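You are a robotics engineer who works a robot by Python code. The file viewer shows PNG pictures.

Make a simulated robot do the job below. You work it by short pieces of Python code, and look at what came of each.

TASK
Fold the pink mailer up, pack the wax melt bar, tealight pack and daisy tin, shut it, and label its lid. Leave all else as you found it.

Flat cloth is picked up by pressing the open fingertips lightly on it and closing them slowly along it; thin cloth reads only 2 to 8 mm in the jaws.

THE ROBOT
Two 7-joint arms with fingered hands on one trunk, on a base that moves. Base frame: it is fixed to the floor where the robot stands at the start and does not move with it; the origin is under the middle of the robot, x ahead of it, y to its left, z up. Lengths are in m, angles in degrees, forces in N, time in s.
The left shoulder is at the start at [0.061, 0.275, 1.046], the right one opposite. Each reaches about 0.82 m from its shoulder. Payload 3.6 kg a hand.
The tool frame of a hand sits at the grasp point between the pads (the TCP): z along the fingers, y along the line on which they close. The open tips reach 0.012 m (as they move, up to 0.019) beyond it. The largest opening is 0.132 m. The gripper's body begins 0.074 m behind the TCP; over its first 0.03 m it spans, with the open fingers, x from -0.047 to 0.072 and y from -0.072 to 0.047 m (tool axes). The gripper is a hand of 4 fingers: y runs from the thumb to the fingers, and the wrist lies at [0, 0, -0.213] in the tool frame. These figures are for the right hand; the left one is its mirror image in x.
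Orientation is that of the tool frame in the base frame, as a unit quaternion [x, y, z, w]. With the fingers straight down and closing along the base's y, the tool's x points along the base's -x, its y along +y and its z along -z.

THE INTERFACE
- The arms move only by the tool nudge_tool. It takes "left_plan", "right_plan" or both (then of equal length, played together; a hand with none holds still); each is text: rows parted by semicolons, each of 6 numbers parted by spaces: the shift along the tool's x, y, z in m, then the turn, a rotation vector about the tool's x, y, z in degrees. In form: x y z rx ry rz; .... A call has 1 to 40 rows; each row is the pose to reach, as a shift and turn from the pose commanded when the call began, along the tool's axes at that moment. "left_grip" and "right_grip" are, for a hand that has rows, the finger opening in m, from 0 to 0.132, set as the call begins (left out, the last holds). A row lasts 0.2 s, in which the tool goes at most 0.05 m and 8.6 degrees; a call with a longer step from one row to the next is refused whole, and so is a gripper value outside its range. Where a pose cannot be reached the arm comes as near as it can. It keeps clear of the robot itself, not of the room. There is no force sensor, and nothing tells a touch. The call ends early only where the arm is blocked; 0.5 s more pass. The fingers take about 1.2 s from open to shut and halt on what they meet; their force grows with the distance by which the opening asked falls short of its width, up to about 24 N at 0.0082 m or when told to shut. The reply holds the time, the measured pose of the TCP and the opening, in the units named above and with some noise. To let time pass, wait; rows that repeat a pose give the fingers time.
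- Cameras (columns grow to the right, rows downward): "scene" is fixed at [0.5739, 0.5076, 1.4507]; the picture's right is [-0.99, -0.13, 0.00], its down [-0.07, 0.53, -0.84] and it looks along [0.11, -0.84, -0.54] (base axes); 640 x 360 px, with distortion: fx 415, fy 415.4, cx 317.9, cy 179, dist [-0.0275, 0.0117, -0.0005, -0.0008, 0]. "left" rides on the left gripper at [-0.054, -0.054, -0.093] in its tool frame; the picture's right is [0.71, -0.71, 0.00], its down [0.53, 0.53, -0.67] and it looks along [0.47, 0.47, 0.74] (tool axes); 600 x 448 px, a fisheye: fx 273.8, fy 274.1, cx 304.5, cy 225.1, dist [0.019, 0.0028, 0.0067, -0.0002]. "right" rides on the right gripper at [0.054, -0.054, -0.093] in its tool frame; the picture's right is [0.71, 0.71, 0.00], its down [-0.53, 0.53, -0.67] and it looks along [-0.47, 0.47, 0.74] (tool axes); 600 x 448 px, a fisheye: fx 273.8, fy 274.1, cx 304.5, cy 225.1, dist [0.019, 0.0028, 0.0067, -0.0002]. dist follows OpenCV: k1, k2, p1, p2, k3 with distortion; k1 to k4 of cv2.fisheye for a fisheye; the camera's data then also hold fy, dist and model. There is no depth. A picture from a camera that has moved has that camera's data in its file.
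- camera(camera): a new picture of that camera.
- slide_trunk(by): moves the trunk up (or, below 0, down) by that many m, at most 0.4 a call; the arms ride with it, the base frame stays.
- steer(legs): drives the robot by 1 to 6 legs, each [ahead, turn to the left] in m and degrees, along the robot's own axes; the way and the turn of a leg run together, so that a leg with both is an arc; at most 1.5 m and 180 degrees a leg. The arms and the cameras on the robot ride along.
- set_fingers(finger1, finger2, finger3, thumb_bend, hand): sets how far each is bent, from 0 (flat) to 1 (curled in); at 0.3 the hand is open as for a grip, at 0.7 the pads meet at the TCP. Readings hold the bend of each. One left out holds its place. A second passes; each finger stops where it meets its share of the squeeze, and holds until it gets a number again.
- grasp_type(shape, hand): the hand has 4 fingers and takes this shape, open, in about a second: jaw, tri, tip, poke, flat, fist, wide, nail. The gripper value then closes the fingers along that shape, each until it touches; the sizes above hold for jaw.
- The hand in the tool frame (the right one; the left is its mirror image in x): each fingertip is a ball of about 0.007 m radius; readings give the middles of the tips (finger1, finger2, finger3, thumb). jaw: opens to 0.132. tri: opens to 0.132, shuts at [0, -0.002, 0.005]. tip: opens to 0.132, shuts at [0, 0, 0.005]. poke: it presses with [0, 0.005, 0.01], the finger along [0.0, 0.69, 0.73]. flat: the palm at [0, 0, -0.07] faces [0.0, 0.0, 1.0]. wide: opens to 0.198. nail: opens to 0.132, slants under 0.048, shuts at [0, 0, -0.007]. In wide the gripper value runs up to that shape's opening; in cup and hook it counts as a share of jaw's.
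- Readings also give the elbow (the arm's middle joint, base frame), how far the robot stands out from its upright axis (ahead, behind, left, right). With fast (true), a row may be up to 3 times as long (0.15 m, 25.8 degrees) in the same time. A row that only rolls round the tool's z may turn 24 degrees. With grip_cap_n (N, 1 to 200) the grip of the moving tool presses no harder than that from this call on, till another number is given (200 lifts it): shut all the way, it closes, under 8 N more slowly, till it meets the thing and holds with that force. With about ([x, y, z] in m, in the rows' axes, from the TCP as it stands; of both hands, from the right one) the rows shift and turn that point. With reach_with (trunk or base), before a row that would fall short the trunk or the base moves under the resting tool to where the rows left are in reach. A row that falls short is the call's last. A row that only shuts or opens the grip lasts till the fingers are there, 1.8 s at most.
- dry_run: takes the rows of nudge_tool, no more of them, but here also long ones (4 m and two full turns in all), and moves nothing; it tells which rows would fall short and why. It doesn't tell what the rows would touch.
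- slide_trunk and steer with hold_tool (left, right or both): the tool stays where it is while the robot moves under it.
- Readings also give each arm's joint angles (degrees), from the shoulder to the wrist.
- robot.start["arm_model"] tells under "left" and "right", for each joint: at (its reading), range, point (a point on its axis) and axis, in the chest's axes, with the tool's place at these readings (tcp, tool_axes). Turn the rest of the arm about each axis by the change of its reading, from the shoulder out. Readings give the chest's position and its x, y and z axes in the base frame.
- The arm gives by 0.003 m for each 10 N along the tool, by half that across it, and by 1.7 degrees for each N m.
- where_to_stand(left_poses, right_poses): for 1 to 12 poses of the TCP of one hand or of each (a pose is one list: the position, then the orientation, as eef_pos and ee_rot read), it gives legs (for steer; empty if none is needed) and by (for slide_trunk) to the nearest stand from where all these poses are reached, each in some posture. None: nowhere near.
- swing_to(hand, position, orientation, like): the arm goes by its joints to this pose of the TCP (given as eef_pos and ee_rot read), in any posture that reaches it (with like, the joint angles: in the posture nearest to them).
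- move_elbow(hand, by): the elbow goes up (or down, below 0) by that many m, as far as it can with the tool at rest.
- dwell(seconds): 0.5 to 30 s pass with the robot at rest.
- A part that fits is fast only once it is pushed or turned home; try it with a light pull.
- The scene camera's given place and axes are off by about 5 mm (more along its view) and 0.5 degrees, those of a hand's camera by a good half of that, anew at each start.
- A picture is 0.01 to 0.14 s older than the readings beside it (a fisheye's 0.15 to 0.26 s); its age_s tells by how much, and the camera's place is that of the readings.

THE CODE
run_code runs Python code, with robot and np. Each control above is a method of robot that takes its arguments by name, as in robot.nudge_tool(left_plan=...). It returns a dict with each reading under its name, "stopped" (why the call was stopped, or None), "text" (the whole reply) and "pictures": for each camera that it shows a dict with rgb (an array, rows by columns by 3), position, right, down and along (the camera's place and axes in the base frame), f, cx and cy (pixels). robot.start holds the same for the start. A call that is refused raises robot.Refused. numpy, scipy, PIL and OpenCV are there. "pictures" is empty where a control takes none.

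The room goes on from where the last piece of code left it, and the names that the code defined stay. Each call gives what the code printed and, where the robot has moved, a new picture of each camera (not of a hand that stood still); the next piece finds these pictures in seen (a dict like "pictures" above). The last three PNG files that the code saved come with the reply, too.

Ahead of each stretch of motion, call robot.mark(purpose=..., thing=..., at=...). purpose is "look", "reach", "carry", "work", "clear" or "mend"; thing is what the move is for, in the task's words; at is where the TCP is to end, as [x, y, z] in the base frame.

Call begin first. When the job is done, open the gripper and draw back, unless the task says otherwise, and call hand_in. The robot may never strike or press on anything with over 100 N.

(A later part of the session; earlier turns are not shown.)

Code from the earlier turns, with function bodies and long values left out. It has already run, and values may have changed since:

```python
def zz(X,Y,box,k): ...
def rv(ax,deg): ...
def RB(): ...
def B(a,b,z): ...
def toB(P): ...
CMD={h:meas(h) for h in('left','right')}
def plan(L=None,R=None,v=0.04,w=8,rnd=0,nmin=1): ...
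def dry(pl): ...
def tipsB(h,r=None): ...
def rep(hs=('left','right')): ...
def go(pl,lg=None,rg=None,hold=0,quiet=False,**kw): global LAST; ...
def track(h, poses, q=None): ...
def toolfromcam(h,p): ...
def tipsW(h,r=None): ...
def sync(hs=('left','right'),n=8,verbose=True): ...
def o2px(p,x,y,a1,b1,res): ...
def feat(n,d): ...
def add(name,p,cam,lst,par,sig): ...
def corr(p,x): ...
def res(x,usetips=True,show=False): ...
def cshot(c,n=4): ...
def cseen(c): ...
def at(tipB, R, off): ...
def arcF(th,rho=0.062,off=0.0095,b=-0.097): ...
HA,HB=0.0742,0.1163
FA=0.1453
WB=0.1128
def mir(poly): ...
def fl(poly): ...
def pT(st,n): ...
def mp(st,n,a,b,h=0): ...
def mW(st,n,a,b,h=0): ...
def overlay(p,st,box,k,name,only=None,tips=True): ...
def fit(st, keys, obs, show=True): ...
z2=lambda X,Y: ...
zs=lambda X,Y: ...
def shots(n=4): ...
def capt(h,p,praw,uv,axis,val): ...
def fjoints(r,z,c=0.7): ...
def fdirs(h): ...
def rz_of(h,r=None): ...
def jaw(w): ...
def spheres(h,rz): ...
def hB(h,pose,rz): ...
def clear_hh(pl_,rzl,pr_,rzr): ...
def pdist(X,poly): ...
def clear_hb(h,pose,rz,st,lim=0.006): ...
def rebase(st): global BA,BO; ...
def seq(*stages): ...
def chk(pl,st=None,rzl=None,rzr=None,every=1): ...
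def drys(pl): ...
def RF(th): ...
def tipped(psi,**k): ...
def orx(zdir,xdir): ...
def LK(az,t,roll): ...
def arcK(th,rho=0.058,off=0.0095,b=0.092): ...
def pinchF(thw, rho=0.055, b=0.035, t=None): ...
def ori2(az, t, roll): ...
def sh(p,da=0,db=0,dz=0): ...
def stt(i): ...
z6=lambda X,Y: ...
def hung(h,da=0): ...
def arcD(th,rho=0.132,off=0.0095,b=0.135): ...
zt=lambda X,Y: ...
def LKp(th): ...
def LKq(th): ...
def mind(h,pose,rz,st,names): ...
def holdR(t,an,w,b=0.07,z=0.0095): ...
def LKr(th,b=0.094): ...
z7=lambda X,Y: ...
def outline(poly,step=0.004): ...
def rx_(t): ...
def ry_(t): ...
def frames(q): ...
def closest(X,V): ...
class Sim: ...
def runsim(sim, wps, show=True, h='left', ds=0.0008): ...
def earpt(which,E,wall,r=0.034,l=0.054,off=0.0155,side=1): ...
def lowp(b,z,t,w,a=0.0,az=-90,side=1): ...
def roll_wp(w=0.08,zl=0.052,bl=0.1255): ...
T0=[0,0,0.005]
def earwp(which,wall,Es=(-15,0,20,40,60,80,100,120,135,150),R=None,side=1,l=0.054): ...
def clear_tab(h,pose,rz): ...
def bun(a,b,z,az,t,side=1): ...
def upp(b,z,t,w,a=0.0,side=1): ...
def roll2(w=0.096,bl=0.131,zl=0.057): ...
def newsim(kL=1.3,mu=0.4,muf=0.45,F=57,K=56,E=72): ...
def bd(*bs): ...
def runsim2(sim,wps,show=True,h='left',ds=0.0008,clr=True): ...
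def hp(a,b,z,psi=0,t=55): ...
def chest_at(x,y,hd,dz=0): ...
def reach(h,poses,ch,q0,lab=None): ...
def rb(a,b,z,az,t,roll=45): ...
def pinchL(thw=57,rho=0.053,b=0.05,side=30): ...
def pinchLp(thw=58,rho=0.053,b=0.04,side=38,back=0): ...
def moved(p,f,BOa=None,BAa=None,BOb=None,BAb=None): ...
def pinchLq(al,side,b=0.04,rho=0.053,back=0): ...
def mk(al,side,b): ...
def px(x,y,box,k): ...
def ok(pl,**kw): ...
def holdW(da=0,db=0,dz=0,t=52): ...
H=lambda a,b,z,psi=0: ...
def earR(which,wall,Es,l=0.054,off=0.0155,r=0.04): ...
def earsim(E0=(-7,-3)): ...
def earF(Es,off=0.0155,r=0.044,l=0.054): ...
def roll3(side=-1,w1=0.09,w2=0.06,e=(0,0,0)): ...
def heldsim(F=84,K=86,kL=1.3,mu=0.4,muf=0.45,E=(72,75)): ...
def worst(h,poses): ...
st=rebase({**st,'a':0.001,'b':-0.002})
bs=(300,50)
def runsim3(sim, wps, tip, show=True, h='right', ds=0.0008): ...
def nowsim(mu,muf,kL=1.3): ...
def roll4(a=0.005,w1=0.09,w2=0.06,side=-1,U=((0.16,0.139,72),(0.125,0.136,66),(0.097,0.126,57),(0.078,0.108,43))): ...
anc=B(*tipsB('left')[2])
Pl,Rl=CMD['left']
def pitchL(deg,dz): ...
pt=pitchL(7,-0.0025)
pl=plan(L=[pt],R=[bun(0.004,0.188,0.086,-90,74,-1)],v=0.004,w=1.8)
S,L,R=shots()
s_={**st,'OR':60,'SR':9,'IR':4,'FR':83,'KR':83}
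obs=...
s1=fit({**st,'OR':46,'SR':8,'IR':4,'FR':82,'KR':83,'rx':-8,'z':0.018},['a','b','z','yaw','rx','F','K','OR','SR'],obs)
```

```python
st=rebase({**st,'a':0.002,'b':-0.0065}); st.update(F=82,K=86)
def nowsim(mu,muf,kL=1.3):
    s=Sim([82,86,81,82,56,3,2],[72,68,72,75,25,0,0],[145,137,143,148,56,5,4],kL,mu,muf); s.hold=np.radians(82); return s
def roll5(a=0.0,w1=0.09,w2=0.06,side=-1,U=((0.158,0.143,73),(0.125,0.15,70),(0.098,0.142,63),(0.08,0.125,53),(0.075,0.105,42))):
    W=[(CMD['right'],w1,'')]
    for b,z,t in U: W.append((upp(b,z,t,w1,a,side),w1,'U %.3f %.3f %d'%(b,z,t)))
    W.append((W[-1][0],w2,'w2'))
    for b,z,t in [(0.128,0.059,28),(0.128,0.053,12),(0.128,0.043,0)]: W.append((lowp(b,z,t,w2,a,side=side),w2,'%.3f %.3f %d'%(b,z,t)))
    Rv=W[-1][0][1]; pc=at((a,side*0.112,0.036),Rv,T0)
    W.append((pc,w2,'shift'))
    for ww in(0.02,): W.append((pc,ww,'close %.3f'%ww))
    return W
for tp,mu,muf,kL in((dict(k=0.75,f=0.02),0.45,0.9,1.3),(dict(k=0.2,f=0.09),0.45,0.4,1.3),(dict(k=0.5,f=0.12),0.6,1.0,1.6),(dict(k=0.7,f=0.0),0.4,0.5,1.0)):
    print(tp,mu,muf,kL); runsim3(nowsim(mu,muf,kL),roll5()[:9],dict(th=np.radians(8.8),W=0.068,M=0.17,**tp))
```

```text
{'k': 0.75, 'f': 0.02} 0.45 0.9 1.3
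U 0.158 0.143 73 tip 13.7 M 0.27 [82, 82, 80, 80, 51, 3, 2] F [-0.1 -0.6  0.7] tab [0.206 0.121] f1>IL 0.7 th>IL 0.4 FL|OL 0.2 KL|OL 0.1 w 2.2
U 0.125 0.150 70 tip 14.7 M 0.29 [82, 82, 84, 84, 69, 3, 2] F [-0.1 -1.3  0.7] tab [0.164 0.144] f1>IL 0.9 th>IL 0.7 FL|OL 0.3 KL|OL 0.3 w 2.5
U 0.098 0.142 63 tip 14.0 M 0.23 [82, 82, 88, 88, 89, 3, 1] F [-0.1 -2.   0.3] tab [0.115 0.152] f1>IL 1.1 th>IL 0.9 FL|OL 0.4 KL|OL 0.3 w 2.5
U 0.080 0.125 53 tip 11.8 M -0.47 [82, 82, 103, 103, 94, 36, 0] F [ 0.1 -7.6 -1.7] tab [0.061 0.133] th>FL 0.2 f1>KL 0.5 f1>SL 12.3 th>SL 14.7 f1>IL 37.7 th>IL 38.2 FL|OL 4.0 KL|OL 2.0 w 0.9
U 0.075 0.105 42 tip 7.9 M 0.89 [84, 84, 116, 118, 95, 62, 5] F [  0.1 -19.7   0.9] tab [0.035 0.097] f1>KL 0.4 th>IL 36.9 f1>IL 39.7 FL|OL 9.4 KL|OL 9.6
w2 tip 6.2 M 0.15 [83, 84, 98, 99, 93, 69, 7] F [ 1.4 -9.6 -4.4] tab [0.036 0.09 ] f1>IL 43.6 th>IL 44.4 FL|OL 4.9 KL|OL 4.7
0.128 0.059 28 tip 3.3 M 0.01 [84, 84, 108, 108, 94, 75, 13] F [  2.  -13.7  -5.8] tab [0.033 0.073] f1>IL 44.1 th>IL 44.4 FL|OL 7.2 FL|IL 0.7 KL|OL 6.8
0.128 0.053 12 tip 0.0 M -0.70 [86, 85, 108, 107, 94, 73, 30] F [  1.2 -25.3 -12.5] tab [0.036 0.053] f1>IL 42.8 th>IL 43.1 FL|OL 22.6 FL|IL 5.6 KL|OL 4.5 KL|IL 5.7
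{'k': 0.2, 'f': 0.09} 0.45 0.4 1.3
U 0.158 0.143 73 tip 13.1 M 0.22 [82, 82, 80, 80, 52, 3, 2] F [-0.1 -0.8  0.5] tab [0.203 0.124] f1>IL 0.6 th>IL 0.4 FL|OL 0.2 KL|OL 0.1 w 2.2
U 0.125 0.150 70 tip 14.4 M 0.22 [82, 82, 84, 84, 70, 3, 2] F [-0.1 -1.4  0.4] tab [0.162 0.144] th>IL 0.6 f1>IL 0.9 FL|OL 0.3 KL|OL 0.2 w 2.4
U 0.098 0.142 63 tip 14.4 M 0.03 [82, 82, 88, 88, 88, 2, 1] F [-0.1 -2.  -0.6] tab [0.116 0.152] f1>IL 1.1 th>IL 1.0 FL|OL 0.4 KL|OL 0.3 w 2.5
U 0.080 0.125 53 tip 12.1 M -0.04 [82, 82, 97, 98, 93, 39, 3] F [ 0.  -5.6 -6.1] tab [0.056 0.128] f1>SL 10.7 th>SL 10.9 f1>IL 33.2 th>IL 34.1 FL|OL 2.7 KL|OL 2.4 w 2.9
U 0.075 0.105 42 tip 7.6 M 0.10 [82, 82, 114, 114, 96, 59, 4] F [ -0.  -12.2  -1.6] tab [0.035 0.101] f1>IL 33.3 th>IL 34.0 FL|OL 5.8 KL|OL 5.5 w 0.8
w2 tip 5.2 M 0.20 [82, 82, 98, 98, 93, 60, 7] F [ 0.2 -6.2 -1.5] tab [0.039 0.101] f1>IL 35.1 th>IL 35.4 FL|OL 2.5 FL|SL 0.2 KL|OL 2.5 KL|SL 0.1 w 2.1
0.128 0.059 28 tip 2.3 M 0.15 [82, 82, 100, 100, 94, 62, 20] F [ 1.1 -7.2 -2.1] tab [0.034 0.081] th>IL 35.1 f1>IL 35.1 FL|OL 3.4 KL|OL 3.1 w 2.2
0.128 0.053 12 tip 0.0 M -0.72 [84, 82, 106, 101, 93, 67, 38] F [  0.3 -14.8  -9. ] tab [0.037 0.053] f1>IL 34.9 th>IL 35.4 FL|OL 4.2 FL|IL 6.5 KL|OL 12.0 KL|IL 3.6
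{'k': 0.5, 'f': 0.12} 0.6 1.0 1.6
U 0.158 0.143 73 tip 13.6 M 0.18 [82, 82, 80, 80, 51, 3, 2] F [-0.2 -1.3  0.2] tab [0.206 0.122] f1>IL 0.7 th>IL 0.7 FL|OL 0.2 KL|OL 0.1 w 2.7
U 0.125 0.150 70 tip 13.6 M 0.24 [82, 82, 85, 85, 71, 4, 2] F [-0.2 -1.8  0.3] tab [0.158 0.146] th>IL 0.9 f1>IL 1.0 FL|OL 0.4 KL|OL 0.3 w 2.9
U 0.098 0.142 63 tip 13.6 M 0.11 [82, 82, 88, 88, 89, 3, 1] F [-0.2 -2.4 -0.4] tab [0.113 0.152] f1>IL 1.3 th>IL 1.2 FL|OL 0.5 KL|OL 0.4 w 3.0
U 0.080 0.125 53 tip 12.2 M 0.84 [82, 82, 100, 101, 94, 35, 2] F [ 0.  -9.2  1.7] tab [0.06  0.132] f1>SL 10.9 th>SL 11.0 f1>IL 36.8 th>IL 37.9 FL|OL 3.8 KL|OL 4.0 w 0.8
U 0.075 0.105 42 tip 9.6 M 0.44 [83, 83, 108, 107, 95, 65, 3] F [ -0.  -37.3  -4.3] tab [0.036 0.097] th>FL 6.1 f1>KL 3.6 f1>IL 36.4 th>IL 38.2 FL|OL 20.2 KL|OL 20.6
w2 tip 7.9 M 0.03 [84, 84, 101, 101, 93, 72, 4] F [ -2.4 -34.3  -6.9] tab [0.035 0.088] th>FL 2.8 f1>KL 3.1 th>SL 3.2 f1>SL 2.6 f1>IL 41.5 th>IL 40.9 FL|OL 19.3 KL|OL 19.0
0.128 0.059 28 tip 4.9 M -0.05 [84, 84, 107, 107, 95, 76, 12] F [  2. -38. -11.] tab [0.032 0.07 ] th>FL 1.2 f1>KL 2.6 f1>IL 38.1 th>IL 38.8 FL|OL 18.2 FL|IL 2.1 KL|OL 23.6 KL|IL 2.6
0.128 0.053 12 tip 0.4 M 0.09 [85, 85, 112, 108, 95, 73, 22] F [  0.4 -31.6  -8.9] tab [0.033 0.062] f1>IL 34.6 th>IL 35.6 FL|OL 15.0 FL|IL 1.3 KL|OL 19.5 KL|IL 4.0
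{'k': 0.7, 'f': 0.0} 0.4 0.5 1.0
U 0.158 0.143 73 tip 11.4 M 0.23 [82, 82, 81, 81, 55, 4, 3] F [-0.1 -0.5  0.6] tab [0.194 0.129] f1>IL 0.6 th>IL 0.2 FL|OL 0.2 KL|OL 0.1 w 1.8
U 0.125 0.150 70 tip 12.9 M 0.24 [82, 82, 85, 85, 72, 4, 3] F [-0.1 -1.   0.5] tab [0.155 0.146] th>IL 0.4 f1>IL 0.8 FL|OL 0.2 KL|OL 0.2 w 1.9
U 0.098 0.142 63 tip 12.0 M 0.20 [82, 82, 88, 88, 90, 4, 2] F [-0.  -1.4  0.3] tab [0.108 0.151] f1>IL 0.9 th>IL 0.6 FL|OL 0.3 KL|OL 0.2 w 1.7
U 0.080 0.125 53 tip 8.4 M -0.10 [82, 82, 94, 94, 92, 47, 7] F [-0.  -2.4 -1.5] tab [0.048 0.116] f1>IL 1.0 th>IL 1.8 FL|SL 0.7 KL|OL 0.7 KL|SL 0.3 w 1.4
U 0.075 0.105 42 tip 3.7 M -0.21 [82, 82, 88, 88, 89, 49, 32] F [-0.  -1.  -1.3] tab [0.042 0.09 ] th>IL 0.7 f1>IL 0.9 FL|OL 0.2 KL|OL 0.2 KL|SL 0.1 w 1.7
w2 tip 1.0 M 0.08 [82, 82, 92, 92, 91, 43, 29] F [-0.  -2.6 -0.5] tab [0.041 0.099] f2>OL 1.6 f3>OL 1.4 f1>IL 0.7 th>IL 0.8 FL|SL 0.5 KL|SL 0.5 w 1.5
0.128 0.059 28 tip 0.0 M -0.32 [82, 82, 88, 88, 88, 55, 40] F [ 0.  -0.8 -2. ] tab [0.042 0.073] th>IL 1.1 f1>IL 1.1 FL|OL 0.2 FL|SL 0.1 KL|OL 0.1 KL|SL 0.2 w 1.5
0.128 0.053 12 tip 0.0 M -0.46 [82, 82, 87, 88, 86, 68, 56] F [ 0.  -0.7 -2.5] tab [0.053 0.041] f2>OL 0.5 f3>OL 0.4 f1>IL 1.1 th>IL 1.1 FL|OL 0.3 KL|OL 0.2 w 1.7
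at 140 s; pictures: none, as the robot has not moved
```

```python
U6=((0.185,0.122,74),(0.201,0.128,74),(0.165,0.152,73),(0.125,0.161,70),(0.10,0.153,63),(0.08,0.133,53),(0.074,0.108,42))
for tp,mu,muf,kL in((dict(k=0.75,f=0.02),0.45,0.9,1.3),(dict(k=0.2,f=0.09),0.45,0.4,1.3),(dict(k=0.5,f=0.12),0.6,1.0,1.6),(dict(k=0.9,f=0.0),0.4,0.3,1.0)):
    print(tp,mu,muf,kL); runsim3(nowsim(mu,muf,kL),roll5(U=U6)[:11],dict(th=np.radians(8.8),W=0.068,M=0.17,**tp),ds=0.0005)
```

```text
{'k': 0.75, 'f': 0.02} 0.45 0.9 1.3
U 0.185 0.122 74 tip 10.2 M 0.21 [82, 82, 76, 76, 41, 2, 2] F [-0.1 -0.1  0.7] tab [0.227 0.103] f1>IL 0.5 th>IL 0.2 FL|OL 0.1 w 2.2
U 0.201 0.128 74 tip 9.5 M 0.16 [82, 82, 75, 75, 38, 2, 2] F [-0.   0.   0.5] tab [0.232 0.097] f1>IL 0.3 th>IL 0.2 FL|OL 0.1 w 2.2
U 0.165 0.152 73 tip 12.1 M 0.26 [82, 82, 80, 80, 51, 4, 3] F [-0.  -0.6  0.7] tab [0.202 0.124] th>IL 0.3 f1>IL 0.6 FL|OL 0.3 KL|OL 0.2 w 2.5
U 0.125 0.161 70 tip 14.4 M 0.28 [82, 82, 84, 84, 69, 4, 3] F [-0.  -1.2  0.6] tab [0.16  0.145] f1>IL 0.8 th>IL 0.5 FL|OL 0.4 KL|OL 0.3 w 2.6
U 0.100 0.153 63 tip 14.3 M 0.23 [82, 82, 87, 87, 85, 4, 3] F [-0.  -1.7  0.3] tab [0.121 0.151] f1>IL 1.0 th>IL 0.8 FL|OL 0.4 KL|OL 0.3 w 2.5
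U 0.080 0.133 53 tip 12.1 M 0.20 [82, 82, 97, 96, 93, 48, 5] F [-0.  -6.5 -1.7] tab [0.048 0.117] f1>IL 3.4 th>IL 3.3 FL|OL 3.0 KL|OL 2.6 w 2.1
U 0.074 0.108 42 tip 4.1 M -0.12 [82, 82, 89, 90, 90, 50, 26] F [-0.  -2.1 -1.4] tab [0.042 0.095] th>IL 0.9 f1>IL 1.7 FL|SL 0.7 KL|SL 0.5 w 2.0
w2 tip 1.3 M 0.10 [82, 82, 92, 92, 92, 44, 24] F [ 0.  -3.4 -0.7] tab [0.042 0.104] f2>OL 2.7 f3>OL 2.7 f1>IL 1.1 th>IL 1.1 FL|SL 0.7 KL|SL 0.6 w 1.9
0.128 0.059 28 tip 0.0 M -0.37 [82, 82, 91, 91, 90, 56, 38] F [ 0.1 -2.  -2.7] tab [0.039 0.074] th>IL 1.7 f1>IL 1.6 FL|SL 0.8 KL|SL 0.7 w 1.7
0.128 0.053 12 tip 0.0 M -0.60 [82, 82, 88, 87, 86, 69, 55] F [ 0.  -0.9 -3.4] tab [0.052 0.041] f2>OL 0.2 f3>OL 0.1 f1>IL 1.7 th>IL 1.7 FL|OL 0.3 FL|SL 0.2 KL|OL 0.1 KL|SL 0.5 w 1.9
{'k': 0.2, 'f': 0.09} 0.45 0.4 1.3
U 0.185 0.122 74 tip 9.2 M 0.19 [82, 82, 77, 77, 43, 2, 2] F [-0.1 -0.3  0.5] tab [0.222 0.108] f1>IL 0.5 th>IL 0.1 FL|OL 0.1 KL|OL 0.1 w 2.2
U 0.201 0.128 74 tip 9.2 M 0.14 [82, 82, 76, 75, 38, 2, 2] F [-0.  -0.1  0.4] tab [0.23  0.099] f1>IL 0.3 th>IL 0.1 FL|OL 0.1 w 2.2
U 0.165 0.152 73 tip 12.1 M 0.22 [82, 82, 80, 80, 51, 4, 3] F [-0.  -0.7  0.5] tab [0.202 0.124] th>IL 0.3 f1>IL 0.6 FL|OL 0.2 KL|OL 0.2 w 2.5
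U 0.125 0.161 70 tip 14.9 M 0.22 [82, 82, 84, 84, 68, 4, 3] F [-0.  -1.3  0.4] tab [0.163 0.144] th>IL 0.6 f1>IL 0.8 FL|OL 0.4 KL|OL 0.3 w 2.6
U 0.100 0.153 63 tip 14.9 M 0.17 [82, 82, 87, 87, 84, 4, 2] F [-0.  -1.7  0. ] tab [0.124 0.151] f1>IL 1.0 th>IL 0.8 FL|OL 0.4 KL|OL 0.3 w 2.5
U 0.080 0.133 53 tip 11.0 M -0.19 [82, 82, 94, 94, 92, 45, 5] F [-0.  -3.4 -2. ] tab [0.052 0.122] f1>IL 1.7 th>IL 2.3 FL|OL 0.4 FL|SL 0.8 KL|OL 1.0 KL|SL 0.4 w 2.1
U 0.074 0.108 42 tip 2.8 M -0.18 [82, 82, 87, 87, 85, 47, 31] F [-0.  -1.  -1.3] tab [0.049 0.099] th>IL 0.7 f1>IL 1.0 FL|OL 0.3 KL|OL 0.2 w 2.1
w2 tip 1.0 M 0.03 [82, 82, 93, 93, 92, 39, 27] F [ 0.  -3.2 -1. ] tab [0.043 0.105] f2>OL 1.6 f3>OL 1.7 f1>IL 0.9 th>IL 0.8 FL|SL 0.7 KL|SL 0.6 w 1.9
0.128 0.059 28 tip 0.0 M -0.42 [82, 82, 88, 88, 86, 55, 42] F [ 0.  -0.9 -2.5] tab [0.044 0.074] f2>OL 0.1 th>IL 1.2 f1>IL 1.4 FL|OL 0.3 KL|OL 0.2 w 2.1
0.128 0.053 12 tip 0.0 M -0.58 [82, 82, 87, 87, 86, 68, 56] F [ 0.  -1.  -3.1] tab [0.053 0.041] f2>OL 0.8 f3>OL 0.7 f1>IL 1.4 th>IL 1.4 FL|OL 0.3 KL|OL 0.3 w 2.2
{'k': 0.5, 'f': 0.12} 0.6 1.0 1.6
U 0.185 0.122 74 tip 9.9 M 0.27 [82, 82, 77, 77, 41, 2, 2] F [-0.2 -0.1  0.8] tab [0.225 0.104] f1>IL 0.6 th>IL 0.3 FL|OL 0.1 w 2.7
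U 0.201 0.128 74 tip 9.9 M 0.19 [82, 82, 75, 75, 37, 2, 2] F [-0.   0.   0.6] tab [0.233 0.095] f1>IL 0.3 th>IL 0.3 FL|OL 0.1 w 2.7
U 0.165 0.152 73 tip 12.6 M 0.32 [82, 82, 80, 80, 51, 4, 3] F [-0.  -0.7  0.8] tab [0.204 0.123] th>IL 0.4 f1>IL 0.7 FL|OL 0.3 KL|OL 0.2 w 3.0
U 0.125 0.161 70 tip 15.2 M 0.33 [82, 82, 84, 84, 68, 4, 3] F [-0.  -1.5  0.7] tab [0.164 0.144] th>IL 0.7 f1>IL 1.0 FL|OL 0.4 KL|OL 0.4 w 3.2
U 0.100 0.153 63 tip 15.2 M 0.24 [82, 82, 87, 87, 84, 4, 2] F [-0.  -2.2  0.2] tab [0.125 0.151] f1>IL 1.2 th>IL 1.0 FL|OL 0.5 KL|OL 0.4 w 3.2
U 0.080 0.133 53 tip 12.7 M 0.09 [82, 82, 101, 101, 94, 49, 4] F [-0.  -9.3 -3.1] tab [0.046 0.116] f1>IL 5.4 th>IL 4.5 FL|OL 4.4 KL|OL 3.9 w 2.4
U 0.074 0.108 42 tip 5.0 M -0.20 [82, 82, 94, 94, 92, 52, 25] F [-0. -3. -2.] tab [0.038 0.091] th>IL 2.0 f1>IL 1.7 FL|SL 1.0 KL|SL 0.8 w 2.5
w2 tip 2.1 M 0.15 [82, 82, 91, 91, 91, 48, 25] F [ 0.  -4.3 -0.6] tab [0.042 0.099] f2>OL 3.9 f3>OL 3.9 f1>IL 1.7 th>IL 1.7 FL|SL 0.8 KL|SL 0.7 w 2.5
0.128 0.059 28 tip 0.0 M -0.43 [82, 82, 93, 93, 91, 57, 35] F [ 0.2 -2.6 -3.3] tab [0.038 0.074] th>IL 2.2 f1>IL 2.1 FL|SL 1.0 KL|SL 1.0 w 2.0
0.128 0.053 12 tip 0.0 M -0.74 [82, 82, 88, 88, 86, 69, 55] F [ 0.  -1.3 -4.2] tab [0.052 0.041] f2>OL 0.2 f1>IL 2.2 th>IL 2.2 FL|OL 0.2 FL|SL 0.4 KL|OL 0.1 KL|SL 0.8 w 2.3
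{'k': 0.9, 'f': 0.0} 0.4 0.3 1.0
U 0.185 0.122 74 tip 7.1 M 0.16 [82, 82, 79, 79, 47, 3, 3] F [-0.  -0.3  0.4] tab [0.212 0.117] f1>IL 0.5 th>IL 0.1 FL|OL 0.1 KL|OL 0.1 w 1.8
U 0.201 0.128 74 tip 5.6 M 0.14 [82, 82, 78, 78, 45, 4, 3] F [-0.  -0.2  0.3] tab [0.215 0.114] f1>IL 0.4 th>IL 0.1 FL|OL 0.1 KL|OL 0.1 w 1.8
U 0.165 0.152 73 tip 7.1 M 0.19 [82, 82, 82, 82, 59, 6, 5] F [-0.  -0.6  0.4] tab [0.18  0.137] th>IL 0.2 f1>IL 0.5 FL|OL 0.2 KL|OL 0.2 w 1.9
U 0.125 0.161 70 tip 7.2 M 0.17 [82, 82, 86, 86, 76, 8, 6] F [-0.  -0.8  0.3] tab [0.135 0.149] f1>IL 0.6 th>IL 0.3 FL|OL 0.3 KL|OL 0.2 w 2.0
U 0.100 0.153 63 tip 5.9 M 0.14 [82, 82, 88, 88, 88, 9, 7] F [-0. -1.  0.] tab [0.101 0.149] f1>IL 0.6 th>IL 0.4 FL|OL 0.3 KL|OL 0.2 w 1.9
U 0.080 0.133 53 tip 1.7 M 0.07 [82, 82, 88, 88, 88, 35, 7] F [-0.  -1.1 -0.2] tab [0.068 0.133] f3>OL 0.2 f2>OL 0.1 f1>IL 0.5 th>IL 0.3 FL|OL 0.3 KL|OL 0.2 w 1.7
U 0.074 0.108 42 tip 0.0 M -0.05 [82, 82, 87, 87, 86, 42, 27] F [-0.  -1.  -0.7] tab [0.053 0.109] f2>OL 0.3 f3>OL 0.1 th>IL 0.2 f1>IL 0.7 FL|OL 0.3 KL|OL 0.2 w 1.7
w2 tip 0.0 M 0.08 [82, 82, 95, 94, 92, 37, 24] F [-0.  -5.5 -1. ] tab [0.045 0.111] f2>OL 2.7 f3>OL 2.7 f1>IL 0.6 th>IL 0.5 FL|OL 2.1 KL|OL 1.8 w 1.7
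0.128 0.059 28 tip 0.0 M -0.34 [82, 82, 88, 88, 86, 54, 43] F [ 0.  -0.8 -2. ] tab [0.044 0.073] f2>OL 0.2 f3>OL 0.1 th>IL 1.0 f1>IL 1.0 FL|OL 0.2 KL|OL 0.2 w 1.7
0.128 0.053 12 tip 0.0 M -0.42 [82, 82, 87, 87, 86, 67, 57] F [-0.  -0.9 -2.3] tab [0.053 0.041] f2>OL 0.7 f3>OL 0.6 f1>IL 1.0 th>IL 1.0 FL|OL 0.3 KL|OL 0.2 w 1.7
at 140 s; pictures: none, as the robot has not moved
```

```python
wp=[upp(b,z,t,0.09,0.0,-1) for b,z,t in((0.187,0.121,74),(0.2,0.127,74),(0.166,0.148,73),(0.128,0.154,70))]
pl=plan(R=wp,v=0.011,w=5); print(len(pl['right']))
rest=[p for p,w,l in roll5(U=U6)[5:]]
assert ok(pl) and ok({'right':pl['right']+rest})
r=go(pl,quiet=True); rep()
S,L,R=shots()
s_={**st,'OR':76,'SR':4,'IR':3,'FR':85,'KR':85,'rx':-9,'z':0.02,'b':0.0015}
overlay(L,s_,(0,0,600,448),2,'l.png'); overlay(R,s_,(0,0,600,448),2,'r.png'); overlay(S,s_,(300,50,480,230),5,'s.png')
```

```text
10
t 142.2 stopped None
left B [-0.0034  0.1135  0.0251] err mm [3.2 0.8 4.5] deg 0.3 w 0.0734 fingers bend [0.6, 0.15, 0.66, 0.31] q [  15.   17.  -12.  103. -117.   92. -152.] elbow v -0.115 z 0.898
   tips tool [[-0.0228, -0.0004, 0.0061], [0.0002, 0.0862, -0.0026], [0.0139, -0.0004, 0.0034], [-0.0001, -0.0853, -0.0008]]
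   tips B [[-0.0039, 0.093, 0.0368], [0.0829, 0.1147, 0.0267], [-0.0037, 0.1209, 0.0129], [-0.0886, 0.1147, 0.0258]]
right B [ 0.0009 -0.1449  0.1226] err mm [0.9 0.4 1.4] deg 0.4 w 0.0906 jaw bend [0.43, 0.43, 0.43, 0.43] q [  32.   60.  -51.  107.  -47.   41. -126.] elbow v -1.005 z 1.058
   tips tool [[0.0505, 0.0001, 0.0048], [-0.0004, 0.0505, 0.0051], [-0.0515, 0.0002, 0.0054], [-0.0003, -0.0522, 0.0047]]
   tips B [[0.0369, -0.1283, 0.1543], [0.0362, -0.1523, 0.0868], [-0.0355, -0.1522, 0.0866], [-0.036, -0.1281, 0.1558]]
at 142 s; pictures: scene, right, l.png, r.png, s.png
```

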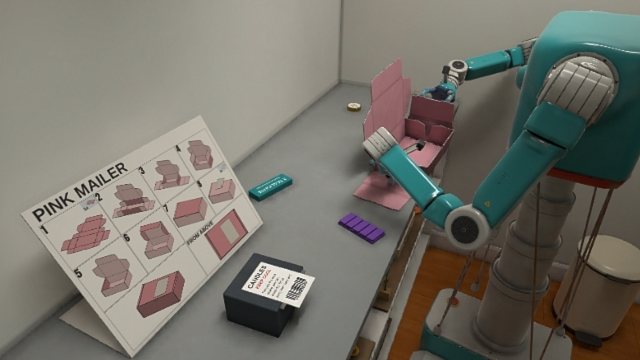

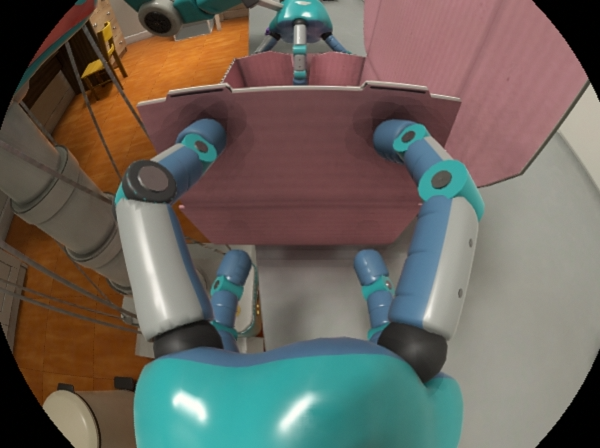

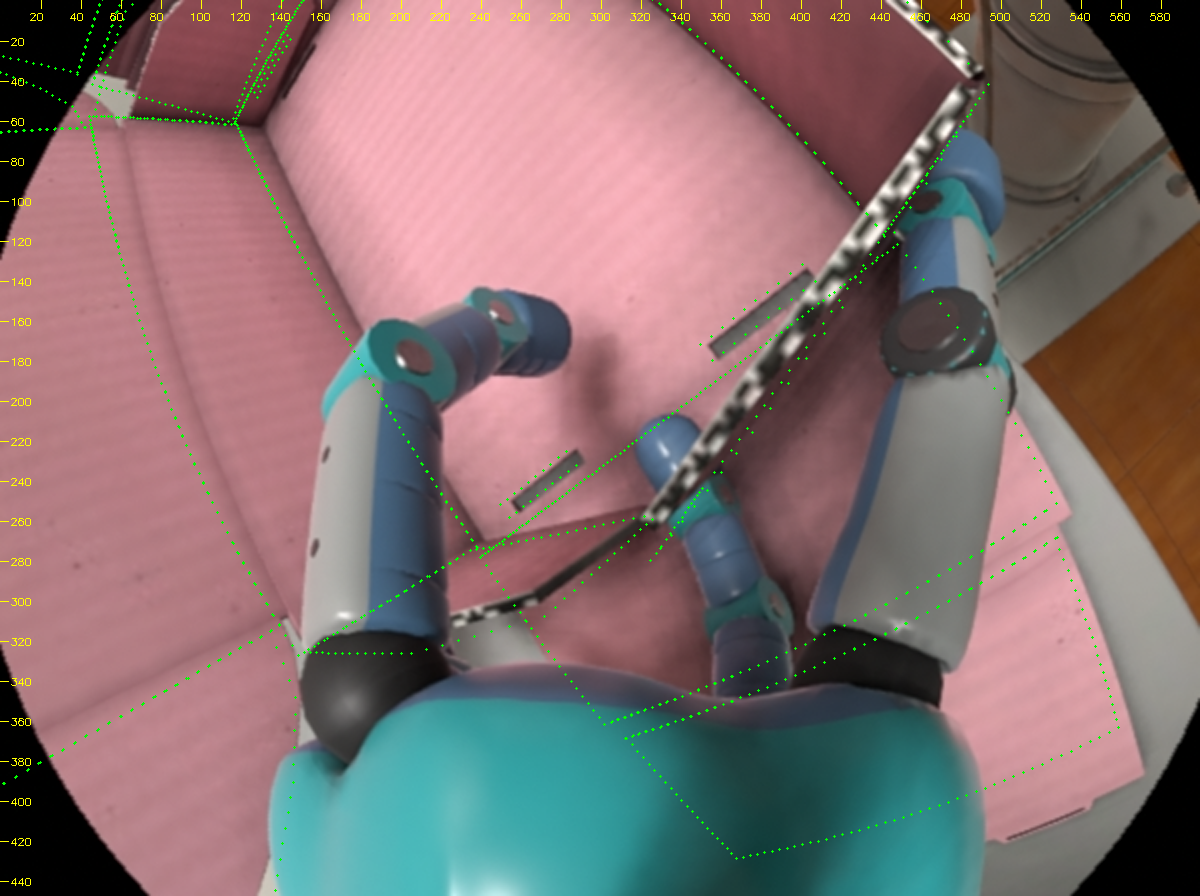

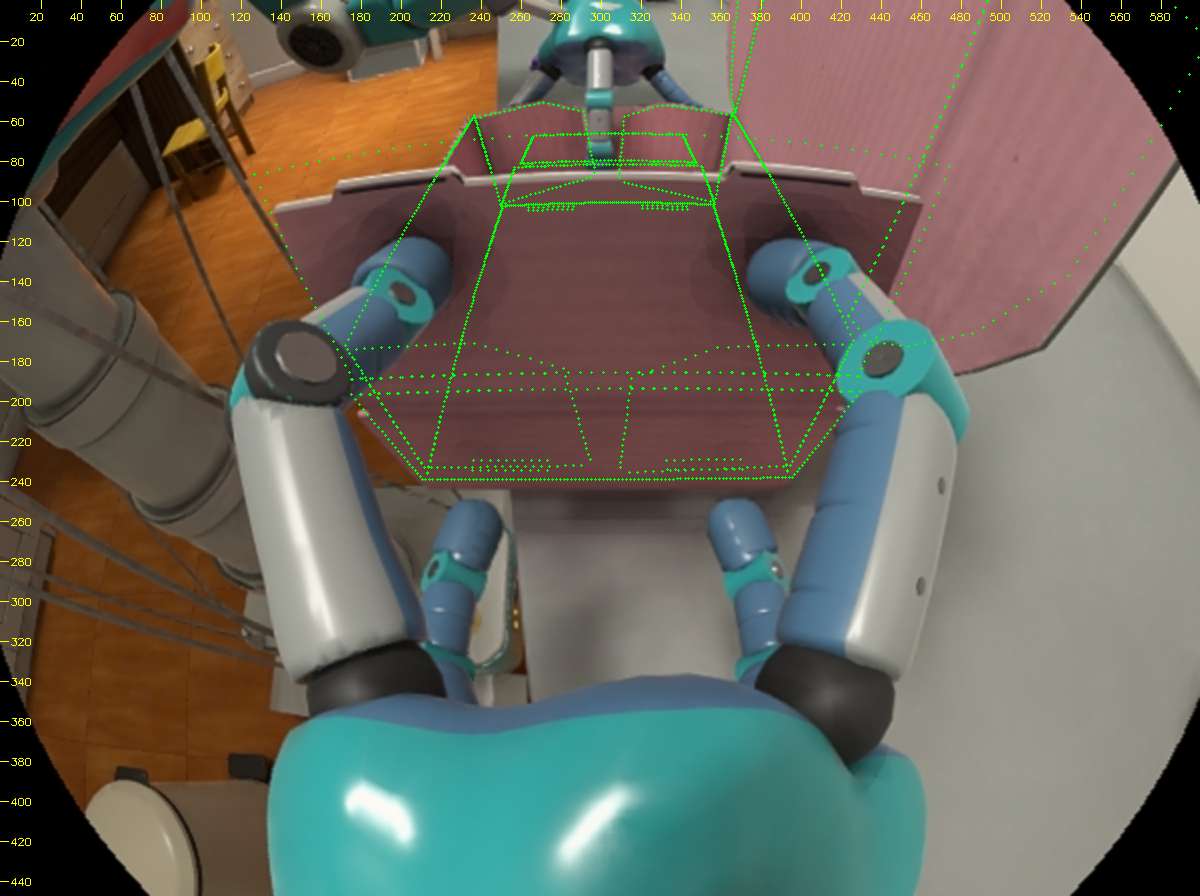

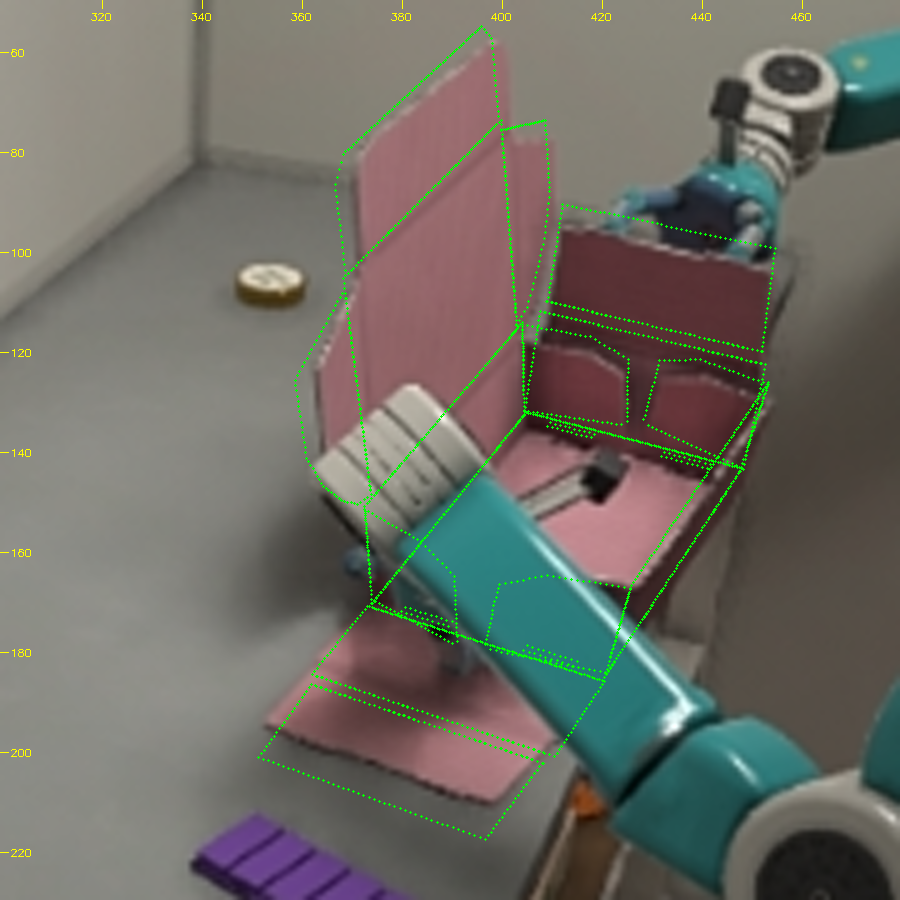

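```python
def nowsim(mu,muf,kL=1.3):
    s=Sim([82,87,85,85,78,5,4],[72,68,72,75,37,0,0],[145,137,143,148,78,6,5],kL,mu,muf); s.hold=np.radians(82); return s
U7=((0.104,0.143,64),(0.085,0.125,54),(0.077,0.104,42))
for tp,mu,muf,kL in((dict(k=0.9,f=0.0),0.45,0.9,1.3),(dict(k=0.3,f=0.06),0.45,0.4,1.6),(dict(k=0.9,f=0.0),0.4,0.3,0.9)):
    print(tp,mu,muf,kL); runsim3(nowsim(mu,muf,kL),roll5(U=U7)[:8],dict(th=np.radians(6.5),W=0.068,M=0.17,**tp),ds=0.0005)
pl=plan(R=[upp(b,z,t,0.09,0.0,-1) for b,z,t in U7],v=0.008,w=4); print(len(pl['right']),ok(pl))
```

```text
{'k': 0.9, 'f': 0.0} 0.45 0.9 1.3
U 0.104 0.143 64 tip 6.1 M 0.16 [82, 82, 88, 88, 88, 8, 6] F [ 0.  -1.4 -0. ] tab [0.103 0.15 ] f1>IL 1.1 th>IL 0.4 FL|OL 0.4 KL|OL 0.3 w 2.1
U 0.085 0.125 54 tip 4.6 M 0.14 [82, 82, 88, 88, 89, 38, 7] F [ 0.  -2.1 -0.4] tab [0.062 0.129] f1>IL 1.4 th>IL 0.8 FL|SL 0.6 KL|SL 0.5 w 2.0
U 0.077 0.104 42 tip 0.6 M 0.02 [82, 82, 88, 89, 89, 45, 22] F [ 0.  -2.  -0.9] tab [0.046 0.107] f1>IL 0.5 th>IL 1.7 FL|SL 0.6 KL|SL 0.5 w 1.8
w2 tip 0.1 M 0.07 [82, 82, 90, 90, 90, 42, 28] F [ 0.1 -2.9 -0.7] tab [0.044 0.103] f2>OL 2.3 f3>OL 2.3 f1>IL 1.3 th>IL 1.3 FL|SL 0.7 KL|SL 0.5 w 1.8
0.128 0.059 28 tip 0.0 M -0.39 [82, 82, 89, 89, 89, 54, 41] F [ 0.2 -1.8 -2.7] tab [0.041 0.073] th>IL 1.7 f1>IL 1.8 FL|SL 0.8 KL|SL 0.6 w 1.6
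0.128 0.053 12 tip 0.0 M -0.59 [82, 82, 88, 87, 86, 69, 55] F [ 0.  -0.9 -3.3] tab [0.052 0.041] f2>OL 0.2 f1>IL 1.7 th>IL 1.7 FL|OL 0.3 FL|SL 0.2 KL|OL 0.1 KL|SL 0.5 w 1.8
0.128 0.043 0 tip 0.0 M -0.66 [82, 82, 88, 87, 86, 71, 72] F [ 0.   0.4 -3.3] tab [0.068 0.022] th>IL 1.7 f1>IL 1.7 FL|OL 0.7 FL|SL 1.6 FL|IL 0.8 KL|OL 0.5 KL|SL 2.2 KL|IL 1.0 w 0.1
{'k': 0.3, 'f': 0.06} 0.45 0.4 1.6
U 0.104 0.143 64 tip 7.4 M 0.13 [82, 82, 88, 88, 88, 7, 5] F [ 0.  -1.8 -0.3] tab [0.105 0.15 ] f1>IL 1.3 th>IL 0.6 FL|OL 0.4 KL|OL 0.4 w 2.5
U 0.085 0.125 54 tip 6.1 M 0.00 [82, 82, 90, 90, 90, 39, 7] F [ 0.  -2.7 -1.3] tab [0.059 0.128] f1>IL 1.4 th>IL 1.6 FL|SL 0.8 KL|SL 0.6 w 2.4
U 0.077 0.104 42 tip 0.0 M -0.14 [82, 82, 86, 86, 82, 46, 32] F [ 0.  -1.3 -1.2] tab [0.055 0.103] f3>OL 0.1 f1>IL 0.5 th>IL 1.2 FL|OL 0.4 KL|OL 0.3 w 2.6
w2 tip 0.0 M -0.06 [82, 82, 90, 90, 90, 41, 28] F [ 0.  -3.5 -1.5] tab [0.044 0.104] f2>OL 1.8 f3>OL 1.9 f1>IL 1.2 th>IL 1.1 FL|SL 0.8 KL|SL 0.6 w 2.4
0.128 0.059 28 tip 0.0 M -0.51 [82, 82, 88, 88, 86, 55, 42] F [ 0.  -1.2 -3. ] tab [0.044 0.074] f2>OL 0.2 th>IL 1.5 f1>IL 1.7 FL|OL 0.4 KL|OL 0.3 w 2.6
0.128 0.053 12 tip 0.0 M -0.71 [82, 82, 87, 87, 86, 67, 56] F [ 0.  -1.3 -3.9] tab [0.053 0.042] f2>OL 1.0 f3>OL 0.9 f1>IL 1.7 th>IL 1.7 FL|OL 0.4 KL|OL 0.3 w 2.6
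0.128 0.043 0 tip 0.0 M -0.63 [82, 82, 87, 87, 86, 71, 73] F [ 0.   1.5 -3. ] tab [0.068 0.022] th>IL 1.7 f1>IL 1.7 FL|OL 1.4 FL|SL 1.4 FL|IL 1.8 KL|OL 0.9 KL|SL 1.7 KL|IL 1.3 w 0.8
{'k': 0.9, 'f': 0.0} 0.4 0.3 0.9
U 0.104 0.143 64 tip 4.6 M 0.12 [82, 82, 88, 88, 89, 8, 7] F [ 0.  -0.9  0. ] tab [0.1  0.15] f1>IL 0.8 th>IL 0.2 FL|OL 0.2 KL|OL 0.2 w 1.5
U 0.085 0.125 54 tip 0.5 M 0.02 [82, 82, 87, 87, 86, 39, 8] F [ 0.  -0.8 -0.4] tab [0.068 0.131] f1>IL 0.6 th>IL 0.3 FL|OL 0.2 KL|OL 0.2 w 1.5
U 0.077 0.104 42 tip 0.0 M -0.08 [82, 82, 87, 87, 82, 45, 32] F [ 0.  -0.7 -0.7] tab [0.055 0.104] f3>OL 0.1 f1>IL 0.4 th>IL 0.5 FL|OL 0.2 KL|OL 0.2 w 1.5
w2 tip 0.0 M -0.06 [82, 82, 90, 90, 90, 40, 30] F [ 0. -2. -1.] tab [0.044 0.103] f2>OL 0.9 f3>OL 1.1 f1>IL 0.7 th>IL 0.6 FL|SL 0.4 KL|SL 0.4 w 1.4
0.128 0.059 28 tip 0.0 M -0.30 [82, 82, 88, 88, 86, 54, 43] F [ 0.  -0.7 -1.8] tab [0.044 0.073] f2>OL 0.2 f3>OL 0.1 th>IL 0.9 f1>IL 0.9 FL|OL 0.2 KL|OL 0.1 w 1.5
0.128 0.053 12 tip 0.0 M -0.38 [82, 82, 87, 87, 86, 67, 57] F [ 0.  -0.8 -2.1] tab [0.053 0.041] f2>OL 0.7 f3>OL 0.6 f1>IL 0.9 th>IL 0.9 FL|OL 0.2 KL|OL 0.2 w 1.5
0.128 0.043 0 tip 0.0 M -0.34 [82, 82, 87, 87, 86, 70, 73] F [ 0.   1.  -1.5] tab [0.068 0.022] th>IL 0.9 f1>IL 0.9 FL|OL 0.9 FL|SL 0.7 FL|IL 1.2 KL|OL 0.5 KL|SL 1.1 KL|IL 0.7 w 0.5
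9 True
at 142 s; pictures: scene
```

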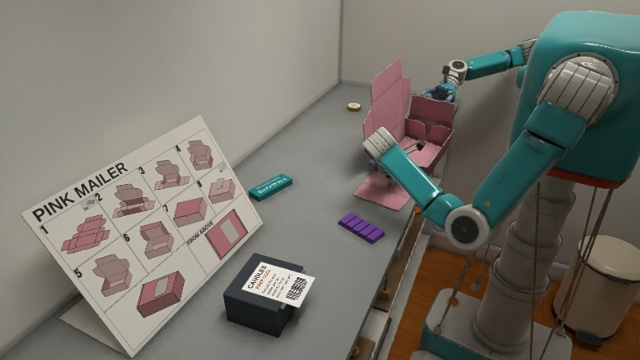

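```python
r=go(pl,quiet=True); rep()
S,L,R=shots()
s_={**st,'OR':87,'SR':45,'IR':26,'FR':88,'KR':88,'K':87}
overlay(L,s_,(0,0,600,448),2,'l.png'); overlay(R,s_,(0,0,600,448),2,'r.png'); overlay(S,s_,(300,50,480,230),5,'s.png')
```

```text
t 144.5 stopped None
left B [-0.0033  0.1122  0.0249] err mm [ 3.2 -0.5  4.3] deg 0.3 w 0.0742 fingers bend [0.6, 0.17, 0.64, 0.28] q [  15.   17.  -12.  103. -117.   92. -151.] elbow v -0.115 z 0.898
   tips tool [[-0.0228, -0.0004, 0.0061], [-0.0002, 0.0855, -0.0009], [0.0157, 0.0, 0.006], [-0.0003, -0.0865, -0.0008]]
   tips B [[-0.0038, 0.0917, 0.0367], [0.0822, 0.1121, 0.0255], [-0.0033, 0.119, 0.0096], [-0.0898, 0.1131, 0.0258]]
right B [-0.001  -0.1064  0.0848] err mm [-1.   1.3  1.7] deg 0.2 w 0.0912 jaw bend [0.42, 0.43, 0.43, 0.42] q [ 62.  58. -80. 114. -86.  35. -77.] elbow v -0.979 z 1.135
   tips tool [[0.0538, 0.0, 0.0052], [-0.0004, 0.0505, 0.0051], [-0.0515, 0.0002, 0.0054], [-0.0003, -0.0522, 0.0047]]
   tips B [[0.0372, -0.0747, 0.1063], [0.0343, -0.1298, 0.0568], [-0.0374, -0.1299, 0.0564], [-0.038, -0.0759, 0.1059]]
at 145 s; pictures: scene, right, l.png, r.png, s.png
```

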